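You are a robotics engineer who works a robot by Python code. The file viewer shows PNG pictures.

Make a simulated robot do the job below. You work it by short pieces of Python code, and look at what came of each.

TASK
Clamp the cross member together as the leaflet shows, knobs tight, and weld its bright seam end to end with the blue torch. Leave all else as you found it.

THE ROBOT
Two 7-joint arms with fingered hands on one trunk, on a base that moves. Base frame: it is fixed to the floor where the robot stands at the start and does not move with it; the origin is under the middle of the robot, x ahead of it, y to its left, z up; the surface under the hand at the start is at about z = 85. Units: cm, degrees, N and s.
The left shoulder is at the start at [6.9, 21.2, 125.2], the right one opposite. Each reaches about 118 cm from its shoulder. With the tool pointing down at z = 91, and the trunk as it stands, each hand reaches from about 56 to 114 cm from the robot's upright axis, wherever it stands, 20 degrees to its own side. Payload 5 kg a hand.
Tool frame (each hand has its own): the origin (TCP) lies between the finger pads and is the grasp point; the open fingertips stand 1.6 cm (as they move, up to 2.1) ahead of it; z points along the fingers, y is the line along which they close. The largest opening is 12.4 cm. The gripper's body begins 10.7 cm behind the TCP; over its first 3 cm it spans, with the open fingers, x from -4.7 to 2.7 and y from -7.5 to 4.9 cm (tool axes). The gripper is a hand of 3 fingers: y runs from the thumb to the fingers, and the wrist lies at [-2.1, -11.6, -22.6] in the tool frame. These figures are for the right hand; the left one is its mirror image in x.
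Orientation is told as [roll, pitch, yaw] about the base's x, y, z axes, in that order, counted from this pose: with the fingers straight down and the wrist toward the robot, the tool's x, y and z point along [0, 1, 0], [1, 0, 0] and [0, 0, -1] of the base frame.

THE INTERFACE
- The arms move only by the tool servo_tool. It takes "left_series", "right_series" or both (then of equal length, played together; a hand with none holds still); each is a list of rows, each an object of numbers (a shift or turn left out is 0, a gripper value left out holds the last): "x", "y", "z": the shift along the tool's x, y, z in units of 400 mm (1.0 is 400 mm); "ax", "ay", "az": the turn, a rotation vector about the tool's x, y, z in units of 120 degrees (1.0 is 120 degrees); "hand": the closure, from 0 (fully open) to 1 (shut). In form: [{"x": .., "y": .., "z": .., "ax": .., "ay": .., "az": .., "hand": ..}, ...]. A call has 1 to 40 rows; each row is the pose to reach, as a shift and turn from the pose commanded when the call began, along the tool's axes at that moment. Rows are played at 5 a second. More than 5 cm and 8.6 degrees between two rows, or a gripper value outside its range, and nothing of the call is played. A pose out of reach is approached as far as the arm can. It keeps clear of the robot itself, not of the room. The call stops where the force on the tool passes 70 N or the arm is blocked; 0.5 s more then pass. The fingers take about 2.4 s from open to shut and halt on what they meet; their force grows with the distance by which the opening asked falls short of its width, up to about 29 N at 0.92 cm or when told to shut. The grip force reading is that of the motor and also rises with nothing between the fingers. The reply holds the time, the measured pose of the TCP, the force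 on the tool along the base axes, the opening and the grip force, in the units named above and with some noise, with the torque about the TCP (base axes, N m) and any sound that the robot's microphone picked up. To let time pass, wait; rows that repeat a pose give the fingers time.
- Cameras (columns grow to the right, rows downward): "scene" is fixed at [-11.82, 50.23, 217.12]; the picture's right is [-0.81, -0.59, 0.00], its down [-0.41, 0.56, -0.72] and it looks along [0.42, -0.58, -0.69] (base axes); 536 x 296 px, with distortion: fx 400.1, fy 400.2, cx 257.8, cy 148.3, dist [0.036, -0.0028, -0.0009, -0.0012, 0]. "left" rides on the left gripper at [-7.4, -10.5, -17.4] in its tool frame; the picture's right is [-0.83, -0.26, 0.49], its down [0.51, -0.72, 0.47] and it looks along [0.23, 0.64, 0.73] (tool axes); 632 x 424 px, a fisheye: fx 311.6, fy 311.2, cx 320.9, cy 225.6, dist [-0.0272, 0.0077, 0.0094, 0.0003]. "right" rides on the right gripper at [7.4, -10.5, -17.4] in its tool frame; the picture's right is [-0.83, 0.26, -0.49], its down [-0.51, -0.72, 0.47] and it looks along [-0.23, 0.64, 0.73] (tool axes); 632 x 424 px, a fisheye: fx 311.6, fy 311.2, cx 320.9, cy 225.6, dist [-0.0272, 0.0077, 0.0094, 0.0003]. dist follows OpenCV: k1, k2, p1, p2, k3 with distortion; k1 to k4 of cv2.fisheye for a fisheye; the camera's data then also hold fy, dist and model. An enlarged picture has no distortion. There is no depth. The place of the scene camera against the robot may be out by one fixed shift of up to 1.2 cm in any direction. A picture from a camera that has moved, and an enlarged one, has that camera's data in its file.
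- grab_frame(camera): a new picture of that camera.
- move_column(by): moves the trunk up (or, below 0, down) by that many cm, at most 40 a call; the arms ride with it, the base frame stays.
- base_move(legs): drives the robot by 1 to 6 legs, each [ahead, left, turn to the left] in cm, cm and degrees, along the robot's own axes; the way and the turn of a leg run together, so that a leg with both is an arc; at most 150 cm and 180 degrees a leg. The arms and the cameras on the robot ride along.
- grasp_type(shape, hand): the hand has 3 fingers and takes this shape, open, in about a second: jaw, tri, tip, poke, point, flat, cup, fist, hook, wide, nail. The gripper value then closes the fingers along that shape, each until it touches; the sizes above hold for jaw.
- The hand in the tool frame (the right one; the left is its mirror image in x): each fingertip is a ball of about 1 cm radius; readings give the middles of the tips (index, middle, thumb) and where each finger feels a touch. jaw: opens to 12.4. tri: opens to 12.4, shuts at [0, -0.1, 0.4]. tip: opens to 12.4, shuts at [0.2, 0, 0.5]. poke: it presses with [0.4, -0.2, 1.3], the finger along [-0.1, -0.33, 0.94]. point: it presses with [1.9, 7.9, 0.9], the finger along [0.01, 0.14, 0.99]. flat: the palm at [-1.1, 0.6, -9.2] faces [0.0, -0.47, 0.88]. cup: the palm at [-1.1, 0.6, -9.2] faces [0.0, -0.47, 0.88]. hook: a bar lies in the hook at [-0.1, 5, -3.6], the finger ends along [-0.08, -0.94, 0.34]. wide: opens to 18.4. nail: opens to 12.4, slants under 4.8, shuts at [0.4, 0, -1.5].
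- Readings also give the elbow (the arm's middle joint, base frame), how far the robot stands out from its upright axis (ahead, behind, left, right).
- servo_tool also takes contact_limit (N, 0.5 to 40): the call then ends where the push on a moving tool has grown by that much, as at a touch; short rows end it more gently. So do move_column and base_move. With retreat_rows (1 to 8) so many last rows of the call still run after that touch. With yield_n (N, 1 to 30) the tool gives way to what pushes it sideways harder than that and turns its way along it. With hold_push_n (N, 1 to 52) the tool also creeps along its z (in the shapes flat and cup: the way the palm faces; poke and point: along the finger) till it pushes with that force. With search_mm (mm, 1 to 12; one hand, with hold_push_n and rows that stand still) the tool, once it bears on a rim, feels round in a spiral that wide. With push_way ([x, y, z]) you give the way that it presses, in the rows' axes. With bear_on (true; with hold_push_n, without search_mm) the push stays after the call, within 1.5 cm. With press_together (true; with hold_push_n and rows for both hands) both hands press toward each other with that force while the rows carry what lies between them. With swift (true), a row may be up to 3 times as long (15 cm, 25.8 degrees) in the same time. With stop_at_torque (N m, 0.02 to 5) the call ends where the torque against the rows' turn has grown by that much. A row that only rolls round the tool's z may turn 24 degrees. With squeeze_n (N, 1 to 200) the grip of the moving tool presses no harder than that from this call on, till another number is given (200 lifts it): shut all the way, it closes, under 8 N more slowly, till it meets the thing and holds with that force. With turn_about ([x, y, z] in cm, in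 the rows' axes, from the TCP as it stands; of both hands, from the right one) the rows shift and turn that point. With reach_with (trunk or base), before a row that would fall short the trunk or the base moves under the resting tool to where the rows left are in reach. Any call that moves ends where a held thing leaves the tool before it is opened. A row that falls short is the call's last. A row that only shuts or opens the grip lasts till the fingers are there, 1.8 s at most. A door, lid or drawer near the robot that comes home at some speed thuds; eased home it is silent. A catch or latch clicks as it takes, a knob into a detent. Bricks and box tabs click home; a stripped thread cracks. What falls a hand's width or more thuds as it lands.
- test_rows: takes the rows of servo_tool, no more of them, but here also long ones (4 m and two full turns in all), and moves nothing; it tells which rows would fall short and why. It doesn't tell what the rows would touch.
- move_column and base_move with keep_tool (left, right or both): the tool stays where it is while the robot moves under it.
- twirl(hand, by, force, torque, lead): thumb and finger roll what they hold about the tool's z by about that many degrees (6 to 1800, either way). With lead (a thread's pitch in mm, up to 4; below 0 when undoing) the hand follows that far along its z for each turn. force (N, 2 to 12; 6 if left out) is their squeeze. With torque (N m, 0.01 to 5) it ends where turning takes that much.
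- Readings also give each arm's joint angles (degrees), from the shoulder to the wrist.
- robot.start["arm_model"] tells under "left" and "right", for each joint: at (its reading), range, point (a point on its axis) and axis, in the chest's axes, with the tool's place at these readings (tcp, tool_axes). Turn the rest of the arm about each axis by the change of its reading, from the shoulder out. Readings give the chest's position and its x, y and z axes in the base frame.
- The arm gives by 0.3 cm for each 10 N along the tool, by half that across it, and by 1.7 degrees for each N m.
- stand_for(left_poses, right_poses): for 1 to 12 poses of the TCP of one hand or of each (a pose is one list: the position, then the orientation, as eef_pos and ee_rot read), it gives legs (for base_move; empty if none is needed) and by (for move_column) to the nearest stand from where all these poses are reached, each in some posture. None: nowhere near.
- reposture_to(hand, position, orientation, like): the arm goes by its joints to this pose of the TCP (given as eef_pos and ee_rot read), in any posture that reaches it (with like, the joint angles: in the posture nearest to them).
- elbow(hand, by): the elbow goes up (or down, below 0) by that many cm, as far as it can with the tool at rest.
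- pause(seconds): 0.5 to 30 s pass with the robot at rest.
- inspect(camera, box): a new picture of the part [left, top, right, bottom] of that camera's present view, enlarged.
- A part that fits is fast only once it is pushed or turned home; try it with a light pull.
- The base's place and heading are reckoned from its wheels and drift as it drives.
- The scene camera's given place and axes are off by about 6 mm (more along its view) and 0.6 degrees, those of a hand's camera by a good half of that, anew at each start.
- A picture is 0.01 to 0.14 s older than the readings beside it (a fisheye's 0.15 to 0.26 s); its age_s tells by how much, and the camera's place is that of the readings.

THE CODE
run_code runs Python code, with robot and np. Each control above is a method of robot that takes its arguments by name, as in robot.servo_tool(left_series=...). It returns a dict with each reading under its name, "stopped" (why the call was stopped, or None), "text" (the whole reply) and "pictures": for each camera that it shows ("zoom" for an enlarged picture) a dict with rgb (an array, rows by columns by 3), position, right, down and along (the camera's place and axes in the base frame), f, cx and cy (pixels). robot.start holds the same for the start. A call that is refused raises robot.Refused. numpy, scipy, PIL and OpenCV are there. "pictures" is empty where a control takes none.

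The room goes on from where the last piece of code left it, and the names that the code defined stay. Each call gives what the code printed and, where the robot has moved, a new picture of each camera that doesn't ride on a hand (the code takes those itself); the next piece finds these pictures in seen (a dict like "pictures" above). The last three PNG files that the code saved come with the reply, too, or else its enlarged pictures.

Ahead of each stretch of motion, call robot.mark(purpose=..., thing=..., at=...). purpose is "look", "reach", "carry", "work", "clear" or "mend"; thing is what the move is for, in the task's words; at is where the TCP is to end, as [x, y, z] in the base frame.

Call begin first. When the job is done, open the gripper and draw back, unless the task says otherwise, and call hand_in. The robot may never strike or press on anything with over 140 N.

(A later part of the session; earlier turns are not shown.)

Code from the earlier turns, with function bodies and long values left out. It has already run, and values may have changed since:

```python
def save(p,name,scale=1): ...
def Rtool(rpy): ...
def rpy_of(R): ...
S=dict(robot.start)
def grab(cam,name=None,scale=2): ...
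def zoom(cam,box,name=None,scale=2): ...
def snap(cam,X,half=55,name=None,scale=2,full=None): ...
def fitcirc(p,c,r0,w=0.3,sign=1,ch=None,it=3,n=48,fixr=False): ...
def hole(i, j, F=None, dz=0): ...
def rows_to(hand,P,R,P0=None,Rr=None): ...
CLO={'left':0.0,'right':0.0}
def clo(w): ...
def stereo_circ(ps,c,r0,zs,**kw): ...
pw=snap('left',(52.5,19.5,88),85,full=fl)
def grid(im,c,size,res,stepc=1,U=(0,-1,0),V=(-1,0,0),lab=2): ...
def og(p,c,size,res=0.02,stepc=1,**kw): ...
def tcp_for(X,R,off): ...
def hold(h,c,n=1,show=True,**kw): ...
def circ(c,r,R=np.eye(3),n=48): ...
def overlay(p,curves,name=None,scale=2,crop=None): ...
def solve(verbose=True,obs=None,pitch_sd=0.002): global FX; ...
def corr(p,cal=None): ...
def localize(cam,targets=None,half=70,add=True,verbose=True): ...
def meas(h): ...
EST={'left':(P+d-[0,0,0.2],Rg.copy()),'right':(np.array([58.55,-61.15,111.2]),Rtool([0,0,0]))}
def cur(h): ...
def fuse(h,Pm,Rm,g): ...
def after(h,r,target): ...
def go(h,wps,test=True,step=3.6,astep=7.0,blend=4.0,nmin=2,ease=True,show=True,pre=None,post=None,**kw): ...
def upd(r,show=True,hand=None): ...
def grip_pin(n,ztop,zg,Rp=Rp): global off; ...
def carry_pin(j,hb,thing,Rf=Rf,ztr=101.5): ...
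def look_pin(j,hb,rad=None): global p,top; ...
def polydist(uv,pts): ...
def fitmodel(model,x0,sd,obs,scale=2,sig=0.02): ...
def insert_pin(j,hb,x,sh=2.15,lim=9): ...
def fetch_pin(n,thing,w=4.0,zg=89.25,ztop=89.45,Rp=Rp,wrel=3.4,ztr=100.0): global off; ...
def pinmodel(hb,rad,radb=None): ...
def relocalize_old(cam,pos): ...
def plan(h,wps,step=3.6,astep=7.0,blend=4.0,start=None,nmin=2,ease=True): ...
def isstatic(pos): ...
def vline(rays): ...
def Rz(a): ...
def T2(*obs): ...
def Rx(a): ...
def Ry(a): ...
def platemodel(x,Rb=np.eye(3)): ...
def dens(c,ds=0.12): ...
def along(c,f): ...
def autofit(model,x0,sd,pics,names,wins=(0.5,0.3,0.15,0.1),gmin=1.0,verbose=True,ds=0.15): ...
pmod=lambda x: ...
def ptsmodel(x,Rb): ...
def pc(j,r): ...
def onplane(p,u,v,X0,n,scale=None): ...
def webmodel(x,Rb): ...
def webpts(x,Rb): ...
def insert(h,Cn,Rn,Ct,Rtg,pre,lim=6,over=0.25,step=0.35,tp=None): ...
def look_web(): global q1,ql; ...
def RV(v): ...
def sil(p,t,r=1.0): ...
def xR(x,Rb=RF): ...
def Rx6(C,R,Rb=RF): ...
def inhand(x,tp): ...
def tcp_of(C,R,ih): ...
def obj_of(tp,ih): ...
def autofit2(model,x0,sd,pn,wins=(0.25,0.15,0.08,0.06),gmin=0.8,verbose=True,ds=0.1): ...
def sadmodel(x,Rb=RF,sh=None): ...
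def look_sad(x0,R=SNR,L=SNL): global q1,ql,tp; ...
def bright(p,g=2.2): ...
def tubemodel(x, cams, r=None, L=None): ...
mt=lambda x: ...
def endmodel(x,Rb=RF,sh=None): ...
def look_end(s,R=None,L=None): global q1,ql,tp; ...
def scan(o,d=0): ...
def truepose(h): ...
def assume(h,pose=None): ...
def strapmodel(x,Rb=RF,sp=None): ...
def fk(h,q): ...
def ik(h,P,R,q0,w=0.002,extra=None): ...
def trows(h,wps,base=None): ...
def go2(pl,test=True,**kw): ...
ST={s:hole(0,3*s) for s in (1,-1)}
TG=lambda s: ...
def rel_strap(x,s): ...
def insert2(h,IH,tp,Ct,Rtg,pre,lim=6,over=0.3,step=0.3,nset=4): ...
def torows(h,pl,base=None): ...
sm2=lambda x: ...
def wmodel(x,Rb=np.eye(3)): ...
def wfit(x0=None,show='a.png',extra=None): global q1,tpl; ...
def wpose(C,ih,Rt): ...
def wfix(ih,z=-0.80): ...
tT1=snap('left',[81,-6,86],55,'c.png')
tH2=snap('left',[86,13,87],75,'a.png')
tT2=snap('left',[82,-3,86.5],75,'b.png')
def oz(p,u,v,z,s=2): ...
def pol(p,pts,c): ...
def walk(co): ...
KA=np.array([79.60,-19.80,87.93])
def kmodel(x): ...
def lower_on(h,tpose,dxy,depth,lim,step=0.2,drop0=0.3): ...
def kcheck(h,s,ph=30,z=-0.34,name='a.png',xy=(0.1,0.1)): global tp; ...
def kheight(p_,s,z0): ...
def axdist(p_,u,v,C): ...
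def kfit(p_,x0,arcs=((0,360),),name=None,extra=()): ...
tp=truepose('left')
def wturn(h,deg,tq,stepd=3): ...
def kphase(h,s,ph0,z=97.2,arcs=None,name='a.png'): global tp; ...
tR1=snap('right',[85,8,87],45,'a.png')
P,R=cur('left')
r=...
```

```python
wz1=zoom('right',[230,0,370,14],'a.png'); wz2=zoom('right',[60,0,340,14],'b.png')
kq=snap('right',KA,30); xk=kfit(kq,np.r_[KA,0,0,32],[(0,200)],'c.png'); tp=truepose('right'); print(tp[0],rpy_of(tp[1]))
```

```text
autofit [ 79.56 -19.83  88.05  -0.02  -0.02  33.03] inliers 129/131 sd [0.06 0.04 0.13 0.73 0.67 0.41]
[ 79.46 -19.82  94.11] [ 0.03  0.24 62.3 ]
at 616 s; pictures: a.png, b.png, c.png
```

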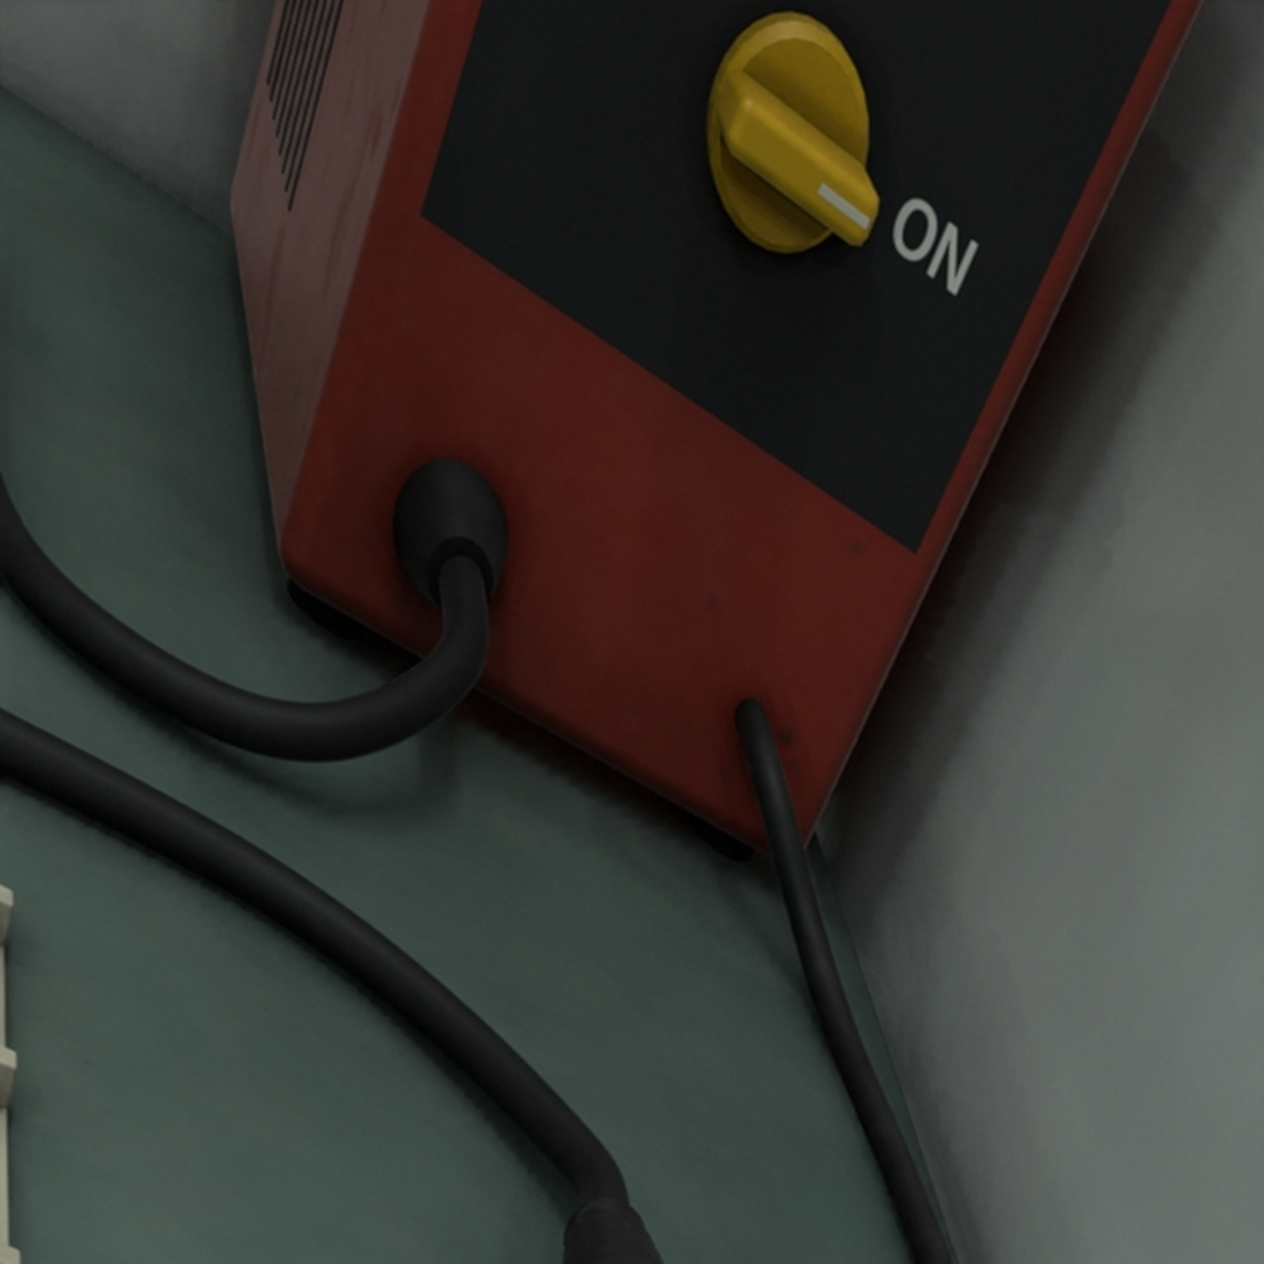

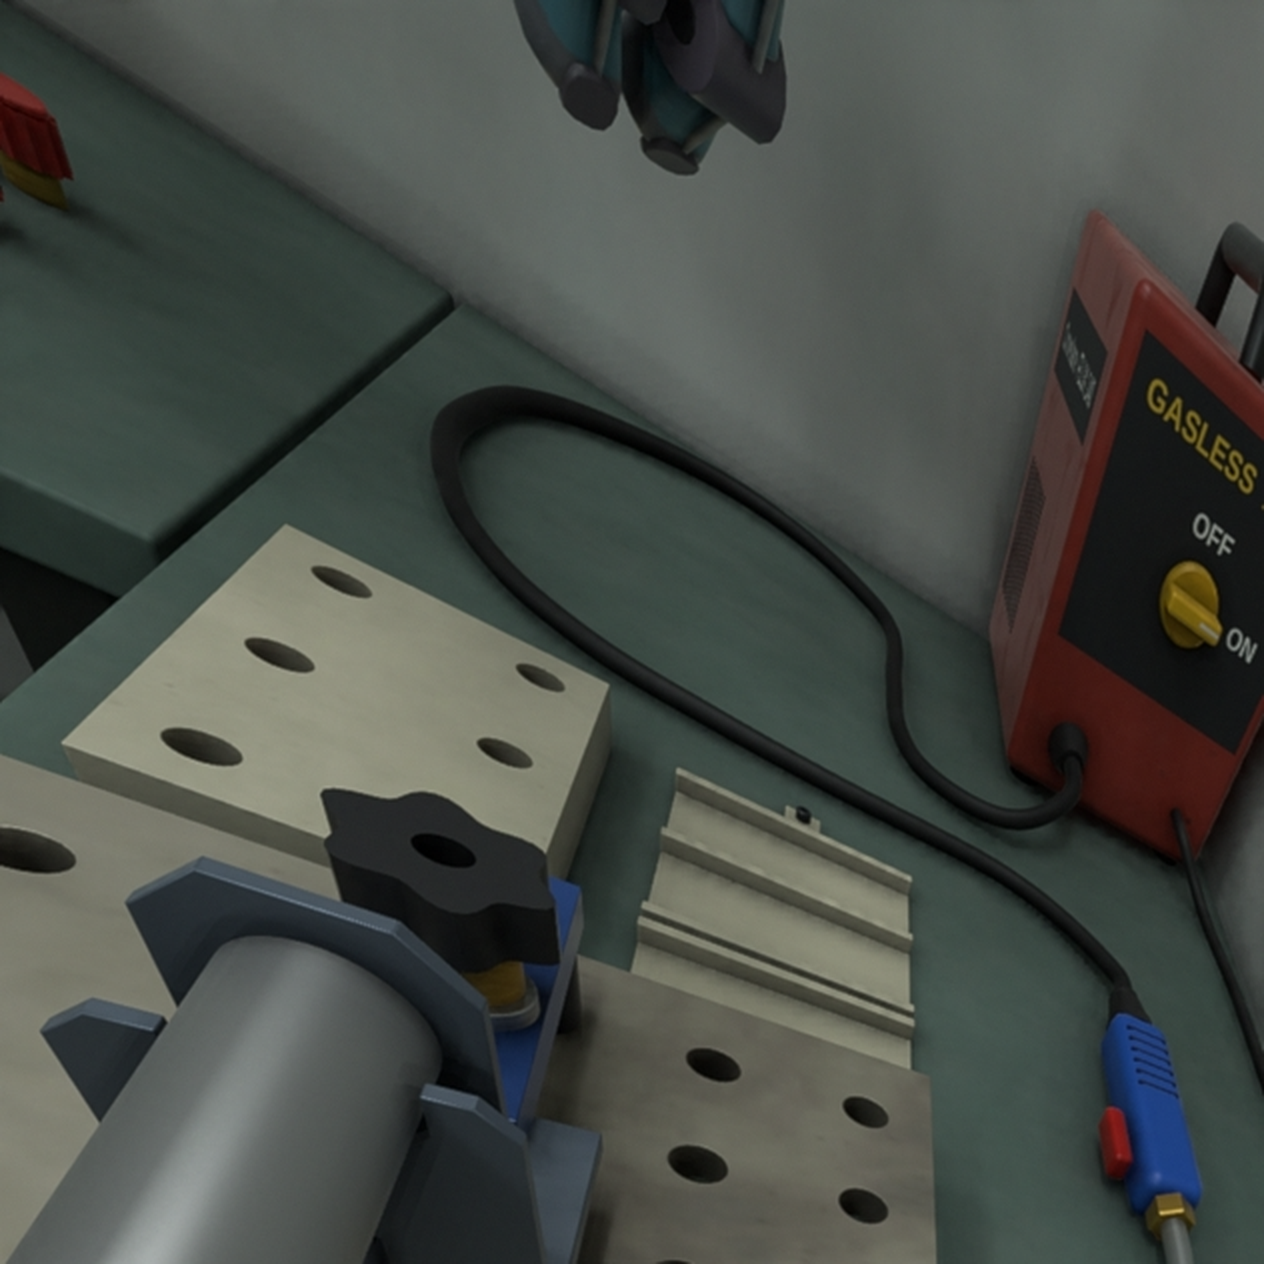

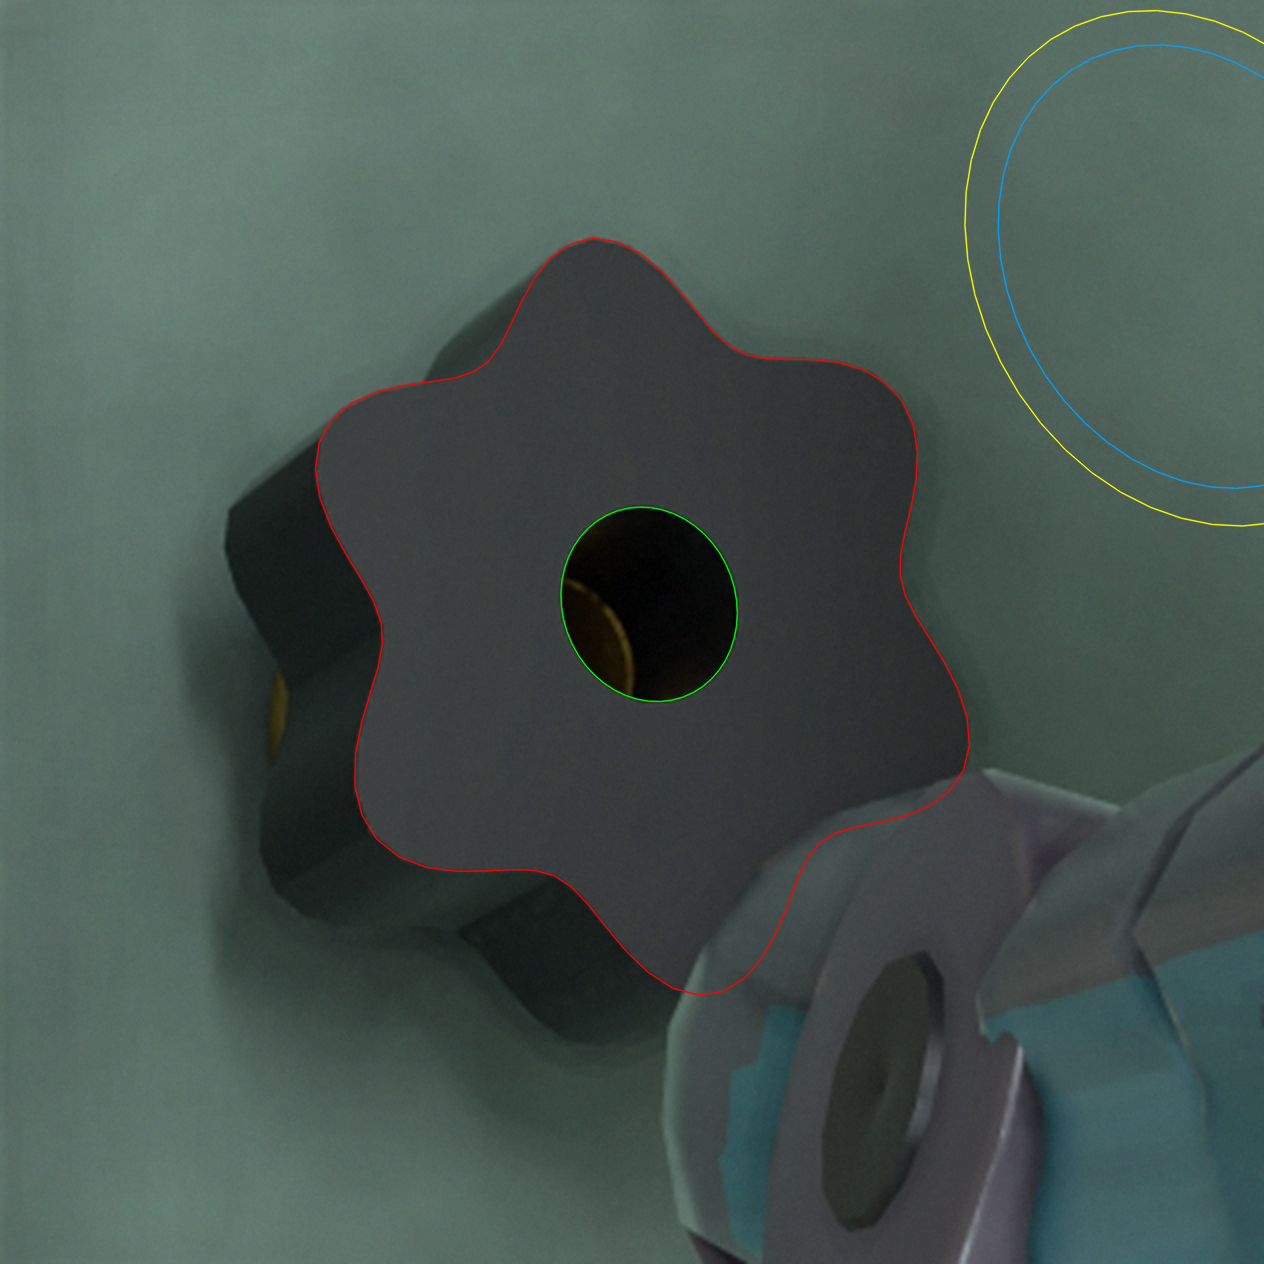

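```python
EST['right']=tp; Rg=Rtool([0,0,62.5]); Pg=np.r_[KA[:2],87.65]
r=go('right',[(Pg,Rg)],step=1.6); print(r['stopped'])
kq=snap('right',KA,55); cc=fitcirc(corr(kq),KA,0.535,0.3,0); tp=truepose('right'); print(cc[0],tp[1].T@(cc[0]-tp[0]))
if np.abs((tp[1].T@(cc[0]-tp[0]))[:2]).max()<0.3:
    r=hold('right',1.0,3,squeeze_n=9); print(S['right_fingertips'])
kq=snap('right',KA,55); save(bright(kq,2),'a.png',2)
```

```text
right pos [79.66, -19.85, 87.6] rot [-0.1, -0.1, 62.2] F [-0.2, 0.7, 1.0] T [0.0, 0.0, 0.01] w 5.33 gf 0.0 elb [33.55, -43.7, 108.0] | t 617.8
None
[ 79.62 -19.74  87.93] [ 0.06 -0.   -0.38]
right pos [79.65, -19.86, 87.59] rot [-0.2, -0.1, 62.2] F [-0.19, 0.11, 0.09] T [-0.02, 0.0, -0.06] w 3.75 gf 9.1 elb [33.55, -43.7, 108.0] | t 619.5
   > right_touch: [[0.15, 2.05, 0.51], -, [-0.09, -2.02, 0.28]]
[[0.07, 2.7, 0.52], [-1.2, -0.36, -6.39], [0.02, -2.92, 0.39]]
at 619 s; pictures: scene, a.png
```

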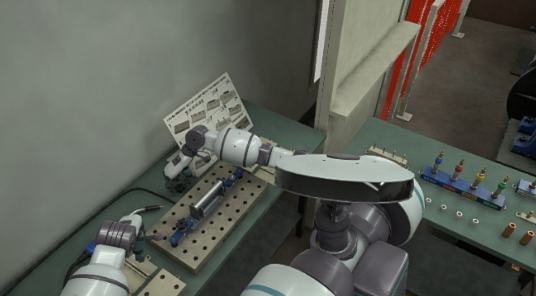

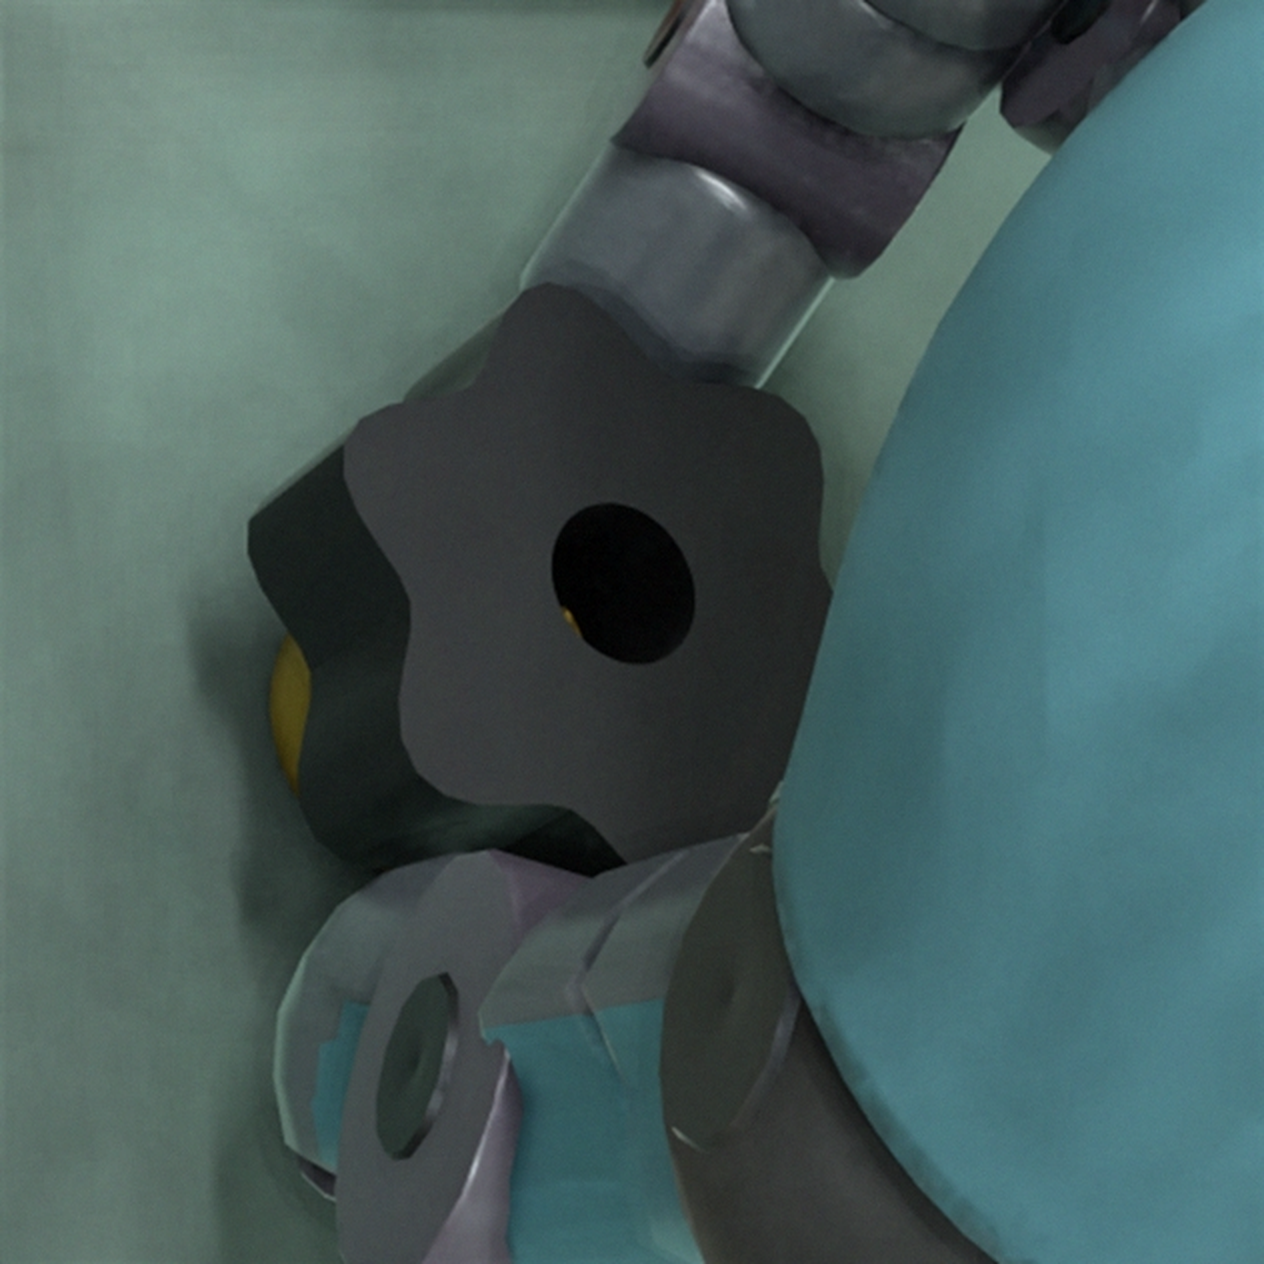

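```python
EST['right']=tp; P,R=cur('right'); ST[-1]=np.array([61.30,-32.66,89.9])
Rg=Rtool([0,0,40]); Pk=np.r_[ST[-1][:2],99.1]-Rg@[0.1,0.05,0]
robot.mark(purpose='carry',thing='near knob',at=[float(v) for v in Pk])
r=go('right',[(P+[0,0,8],None),((76,-23.5,100.5),(0,0,56)),((68,-33,102),(0,0,44)),(Pk+[0,0,2.4],Rg),(Pk,Rg)],step=2.6,blend=3); print(r['stopped'],S['right_fingertips'])
Kc,kq,m=kcheck('right',-1,ph=11,z=-0.38); print(rpy_of(tp[1]))
```

```text
right pos [61.26, -32.94, 99.05] rot [0.3, -0.1, 40.3] F [-0.3, 0.0, -0.3] T [0.0, 0.0, -0.01] w 3.76 gf 9.0 elb [14.82, -61.4, 114.15] | t 623.2
   > right_touch: [[0.26, 2.02, 0.54], -, [-0.11, -1.94, 0.28]]
None [[0.07, 2.7, 0.52], [-1.25, -0.36, -7.11], [0.02, -2.92, 0.39]]
localized right 11 holes; dev [ 0.02 -0.04 -0.    0.05  0.05 -0.02] err 0.002
tcp [ 61.31 -32.93  99.17] bore [ 61.26 -32.77  99.55] 0.534 0.001 off stud [-0.04 -0.11] in hand [ 0.16  0.07 -0.38]
[ 0.35 -0.05 40.32]
at 623 s; pictures: scene, a.png
```

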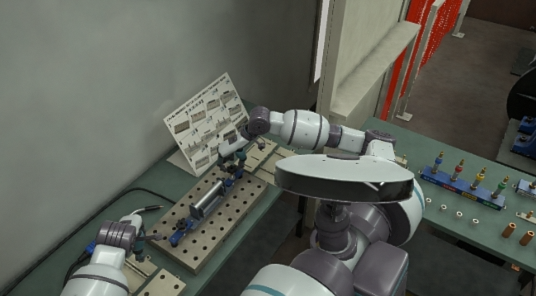

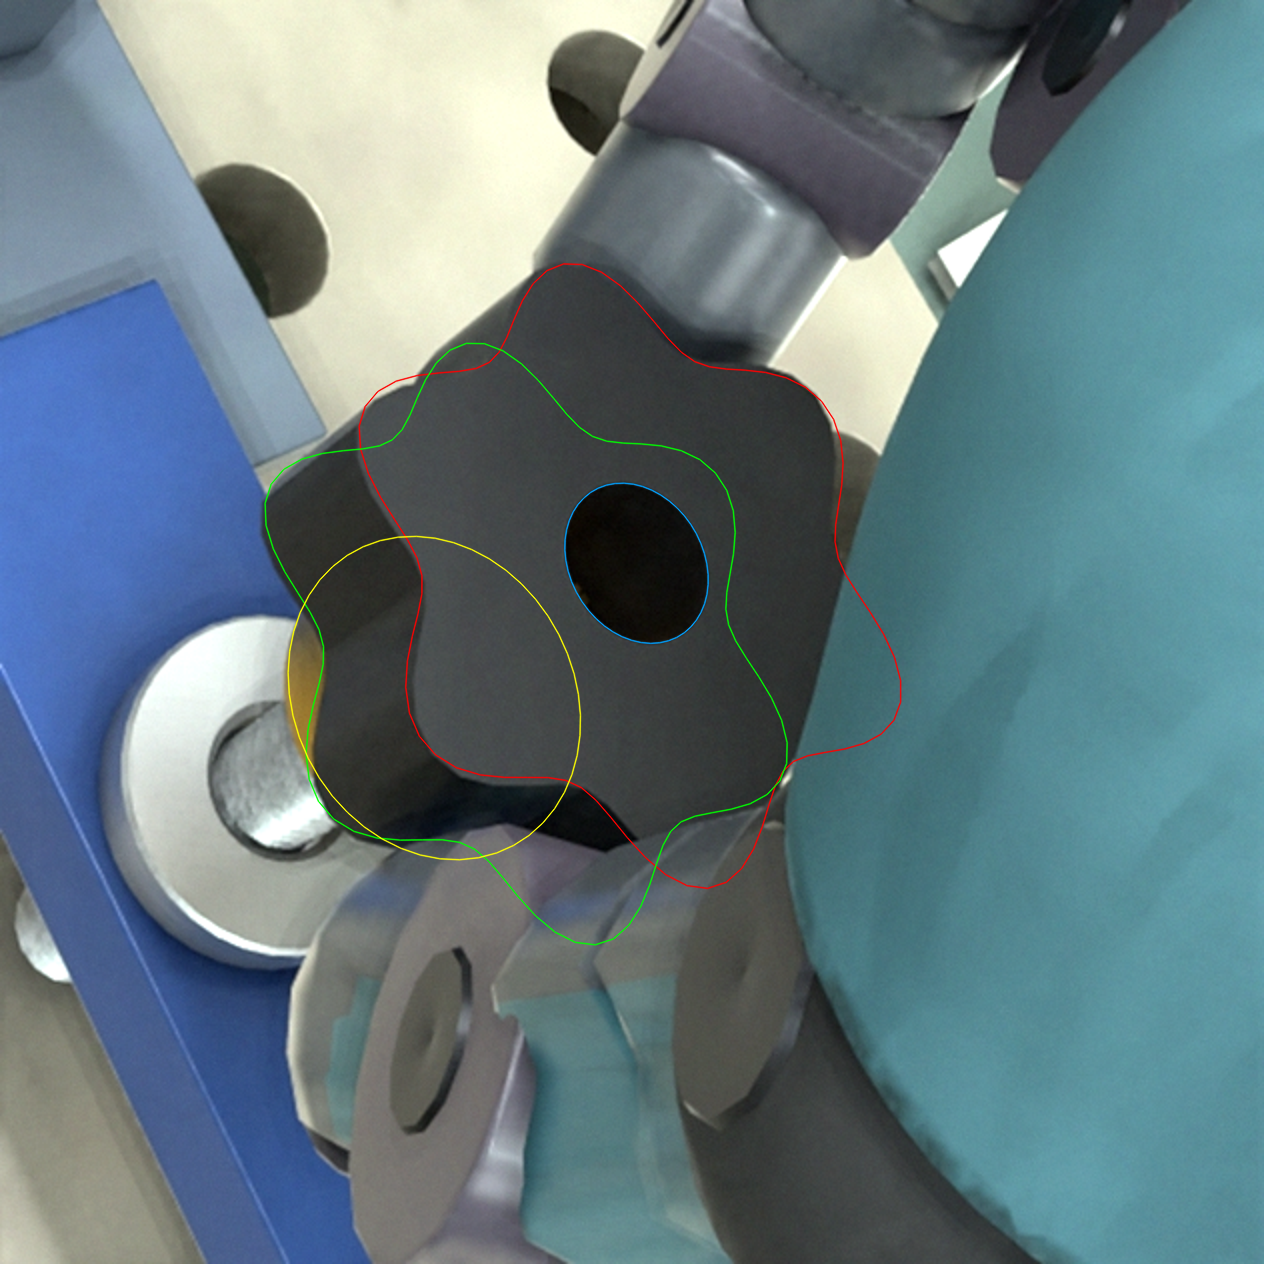

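```python
robot.mark(purpose='carry',thing='near knob',at=[61.35,-32.82,97.45])
r=lower_on('right',tp,ST[-1][:2]-Kc[:2],2.0,3.0)
Kc,kq,m=kcheck('right',-1,ph=12,z=-0.38)
```

```text
right pos [61.32, -32.75, 97.44] rot [0.3, -0.1, 40.3] F [-1.0, 0.5, 1.8] T [0.0, -0.01, -0.01] w 3.71 gf 8.6 elb [14.62, -61.37, 113.73] | t 626.3
   > right_touch: [[0.17, 1.89, 0.5], -, [-0.08, -2.12, 0.31]]
   > stopped in row 12 (right hand): the force on the tool changed by as much as was asked; the commanded pose now lies on the row's line, as far along as the tool got
localized right 10 holes; dev [ 0.07 -0.02  0.01  0.01  0.07 -0.05] err 0.002
tcp [ 61.37 -32.79  97.42] bore [ 61.3  -32.68  97.8 ] 0.536 0.001 off stud [ 0.   -0.02] in hand [ 0.14  0.02 -0.38]
at 626 s; pictures: scene, a.png
```

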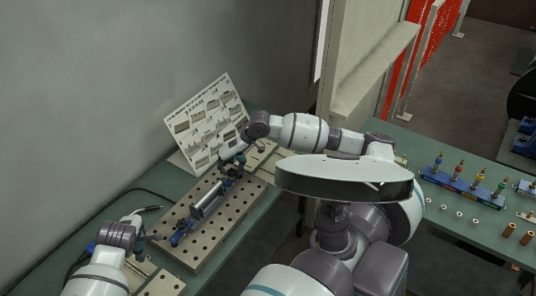

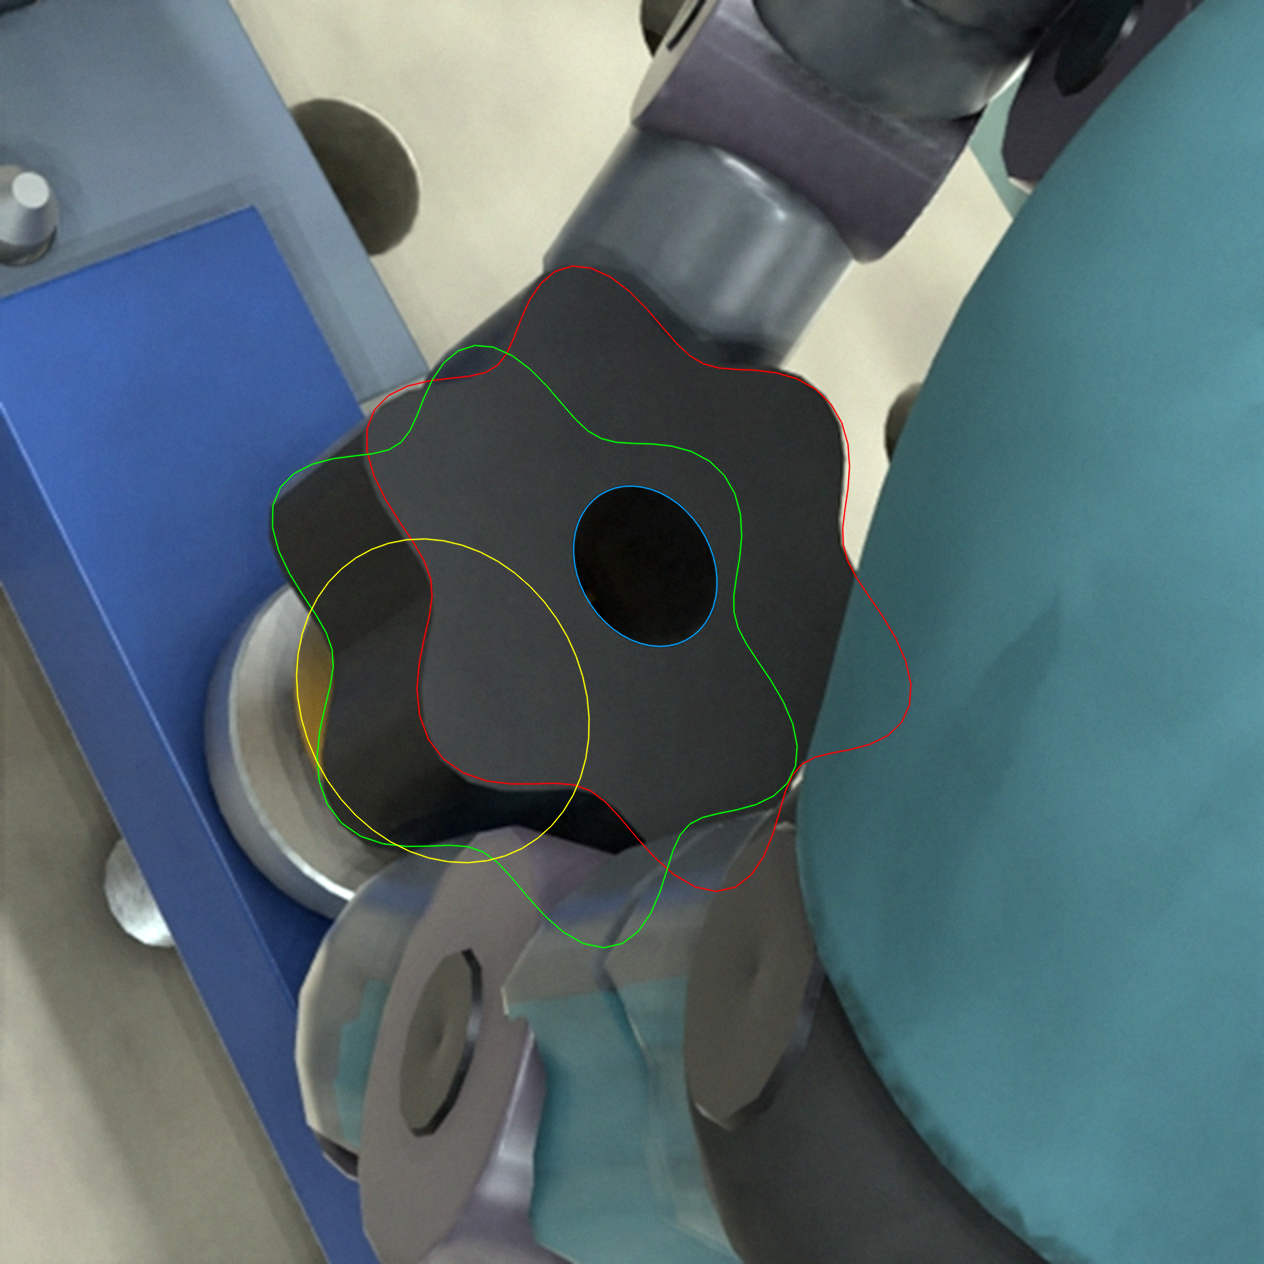

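```python
robot.mark(purpose='work',thing='right knob',at=[61.37,-32.79,96.85])
r=robot.twirl(hand='right',by=950,force=6,torque=0.12,lead=1.5); upd(r,hand='right'); after('right',r,None); print(r['stopped'])
localize('right',targets=TG(-1),half=55,add=False); tp=truepose('right'); kq=snap('right',tp[0],55); save(bright(kq,2),'a.png',2); print(tp[0],kheight(kq,-1,97.4))
```

```text
right pos [61.36, -32.76, 97.1] rot [0.1, 0.0, 40.0] F [0.2, -0.1, 1.4] T [0.02, 0.01, 0.0] w 3.93 gf 0.0 elb [14.23, -61.47, 113.35] | t 675.9
   > fingers rolled: 950.0
   > strokes: 25
None
localized right 9 holes; dev [ 0.12  0.04  0.07 -0.04  0.17 -0.04] err 0.003
[ 61.3  -32.75  97.  ] (array([ 61.3 , -32.66,  97.22]), np.float64(0.5309630434543945), np.float64(0.0009785080804313173))
at 676 s; pictures: scene, a.png
```

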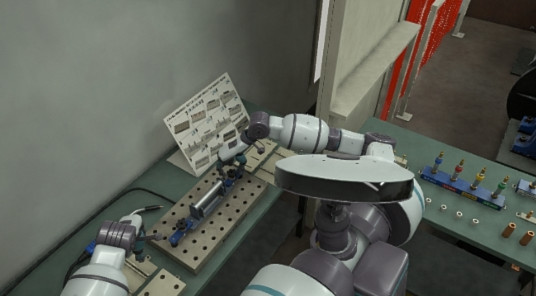

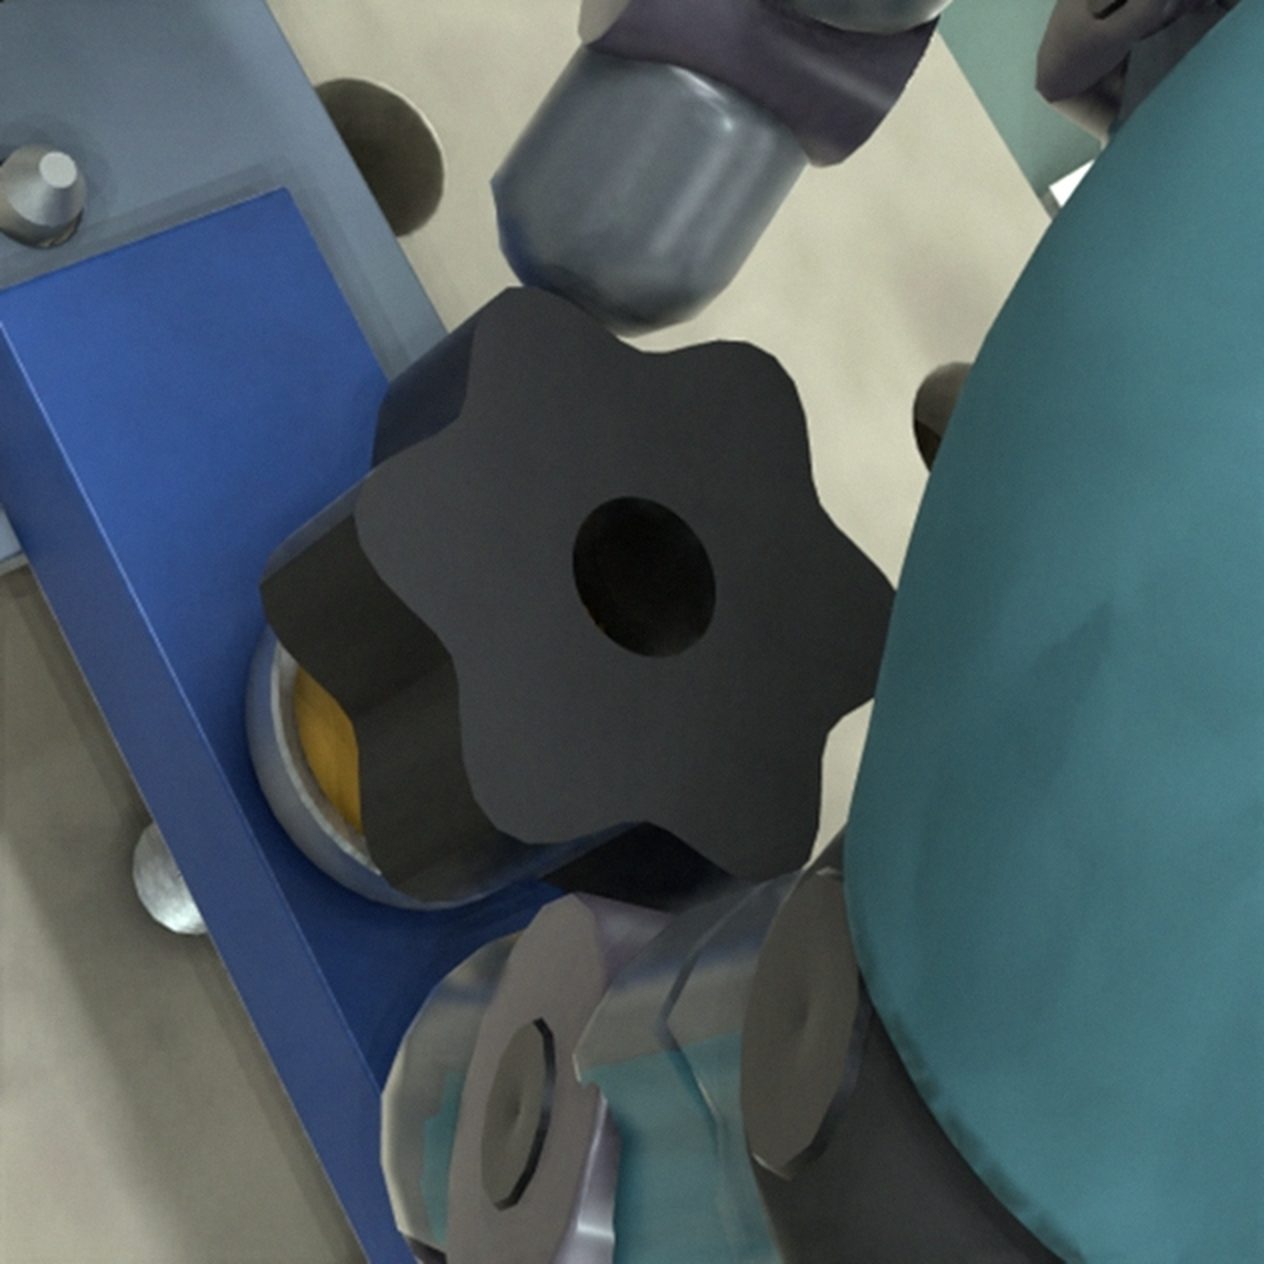

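```python
EST['right']=tp; CLO['right']=clo(4.5); P,R=cur('right'); c1=ST[-1][:2]
xk=kfit(kq,np.r_[c1,97.22,0,0,25],[(10,120)]); 
robot.mark(purpose='reach',thing='right knob',at=[61.3,-32.7,96.92])
Rg=Rtool([0,0,48]); Pg=np.r_[c1,96.92]-Rg@[-0.03,0.08,0]
r=go('right',[(Pg+[0,0,3.2],Rg,clo(5.8))],step=1.4,ease=1,show=False); print(r['stopped'])
upd(robot.grasp_type(shape='tri',hand='right'),False); CLO['right']=0.0
r=go('right',[(Pg,Rg,clo(5.8))],step=1.2); print(r['stopped'],S['right_fingertips'])
localize('right',targets=TG(-1),half=55,add=False); tp=truepose('right'); kh=tp[1].T@(np.r_[c1,97.2]-tp[0]); print('knob in hand',kh)
if np.abs(kh[:2]).max()<0.3: r=hold('right',1.0,4,squeeze_n=200); print(S['right_fingertips'])
xk=kphase('right',-1,xk[5])
```

```text
autofit [ 61.26 -32.66  97.28  -0.05   0.06  27.03] inliers 90/90 sd [0.09 0.02 0.12 0.73 0.73 0.72]
None
right pos [61.17, -32.68, 96.95] rot [-0.2, 0.3, 47.8] F [-0.1, 0.9, -0.5] T [0.03, -0.01, 0.03] w 5.84 gf 0.1 elb [15.15, -60.93, 113.46] | t 680.5
None [[1.17, 3.84, 0.5], [-1.29, 3.79, 0.43], [-0.01, -4.02, 0.35]]
localized right 9 holes; dev [-0.03 -0.02  0.06  0.    0.02 -0.03] err 0.003
knob in hand [ 0.  -0.  -0.2]
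right pos [61.12, -32.72, 96.92] rot [-0.1, 0.0, 47.8] F [-0.12, -0.09, 0.23] T [-0.02, -0.02, -0.06] w 2.91 gf 29.3 elb [15.14, -61.02, 113.61] | t 682.7
   > right_touch: [[1.1, 1.76, 0.49], [-1.11, 1.73, 0.4], [-0.04, -1.98, 0.24]]
[[1.36, 2.32, 0.5], [-1.32, 2.39, 0.39], [0.08, -2.79, 0.31]]
autofit [ 61.25 -32.67  97.3    0.01   0.11  27.41] inliers 86/91 sd [0.09 0.03 0.12 0.73 0.74 0.72]
yaw 47.8294197259195 knob in hand [ 0.04  0.03 -0.35]
at 683 s; pictures: scene, a.png
```

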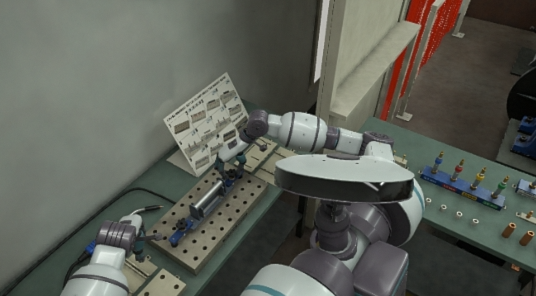

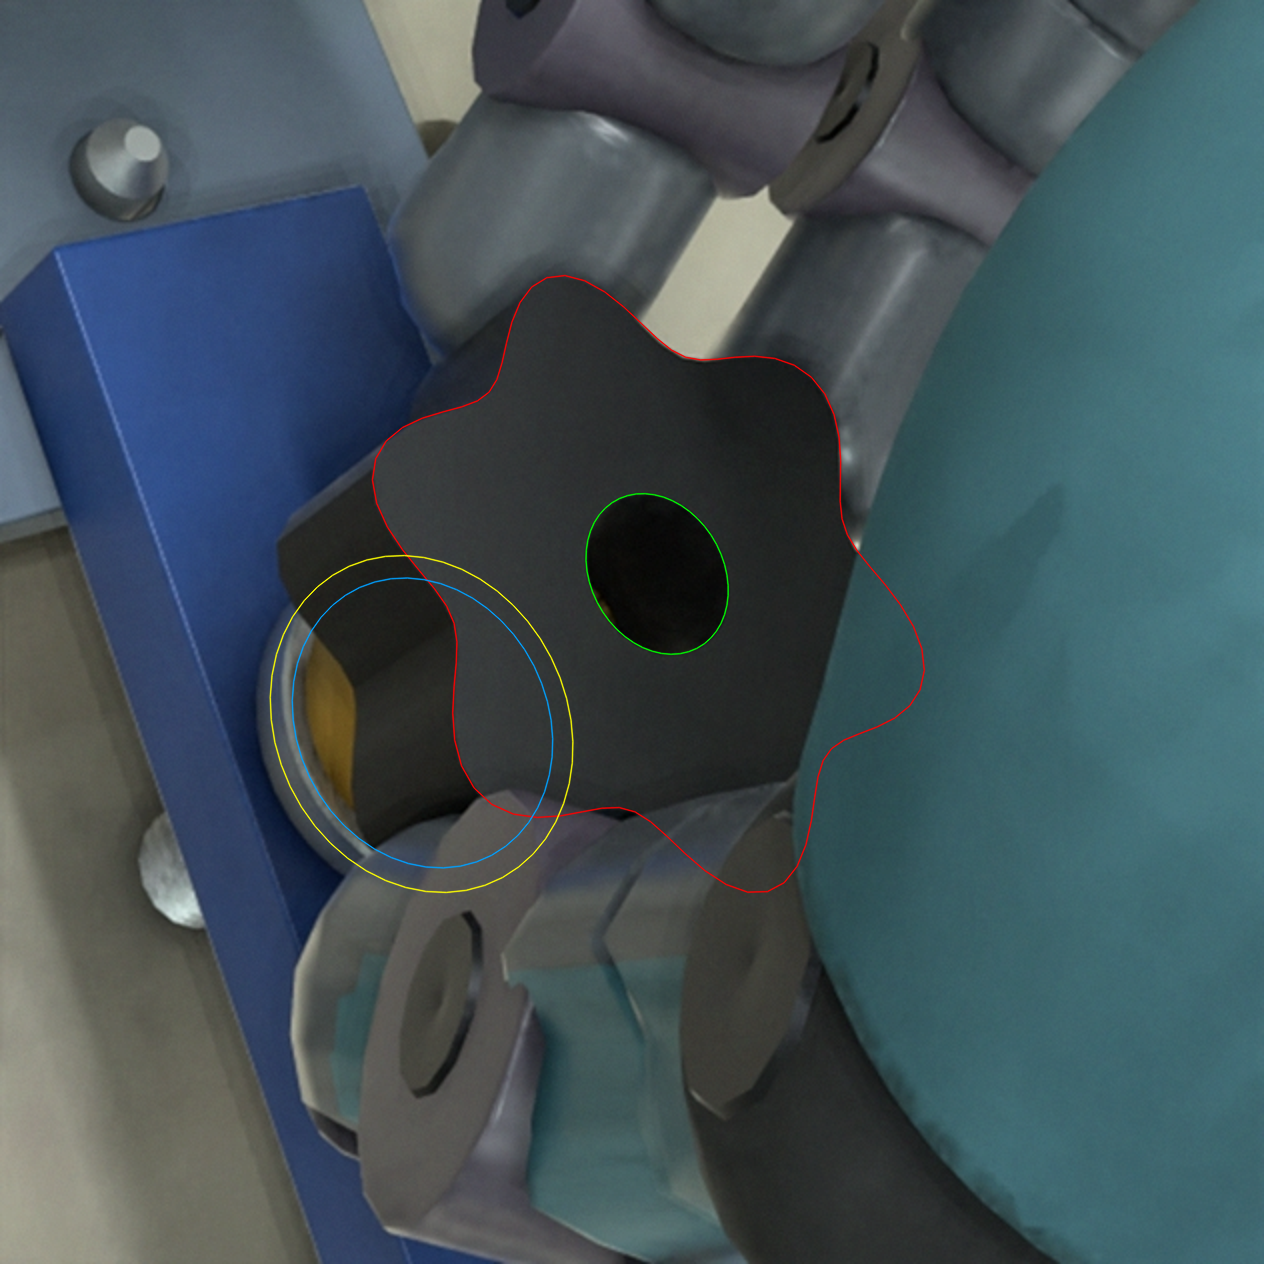

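```python
robot.mark(purpose='work',thing='right knob',at=[61.2,-32.7,96.92])
print(robot.test_rows(right_series=[{'az':a/120} for a in (30,60,90,110)])['text'])
r=wturn('right',88,0.74,4)
ph=xk[5]-(47.8-S['right_ee_rot'][2])+8
xk=kphase('right',-1,ph); print('turned',27.4-xk[5])
```

```text
every row is in reach
right fingertips at the last pose, as now bent (base frame): [[63.5, -34.1, 96.4], [61.2, -35.4, 96.5], [60.0, -30.2, 96.6]]
right pos [61.14, -32.69, 96.91] rot [0.0, -0.1, -39.9] F [-2.5, -2.8, 0.0] T [-0.05, 0.01, 0.17] w 2.75 gf 29.3 elb [18.18, -51.92, 103.1] | t 687.5
   > right_touch: [[0.97, 1.63, 0.56], [-0.98, 1.81, 0.55], [-0.23, -2.0, 0.29]]
None [[1.26, 2.16, 0.6], [-1.21, 2.42, 0.55], [0.01, -2.7, 0.25]]
autofit [ 61.34 -32.62  97.26  -0.27   0.14 -54.48] inliers 85/90 sd [0.03 0.09 0.13 0.78 0.74 0.75]
yaw -38.55496956174772 knob in hand [-0.04  0.07 -0.31]
turned 81.88110336786507
at 687 s; pictures: scene, a.png
```

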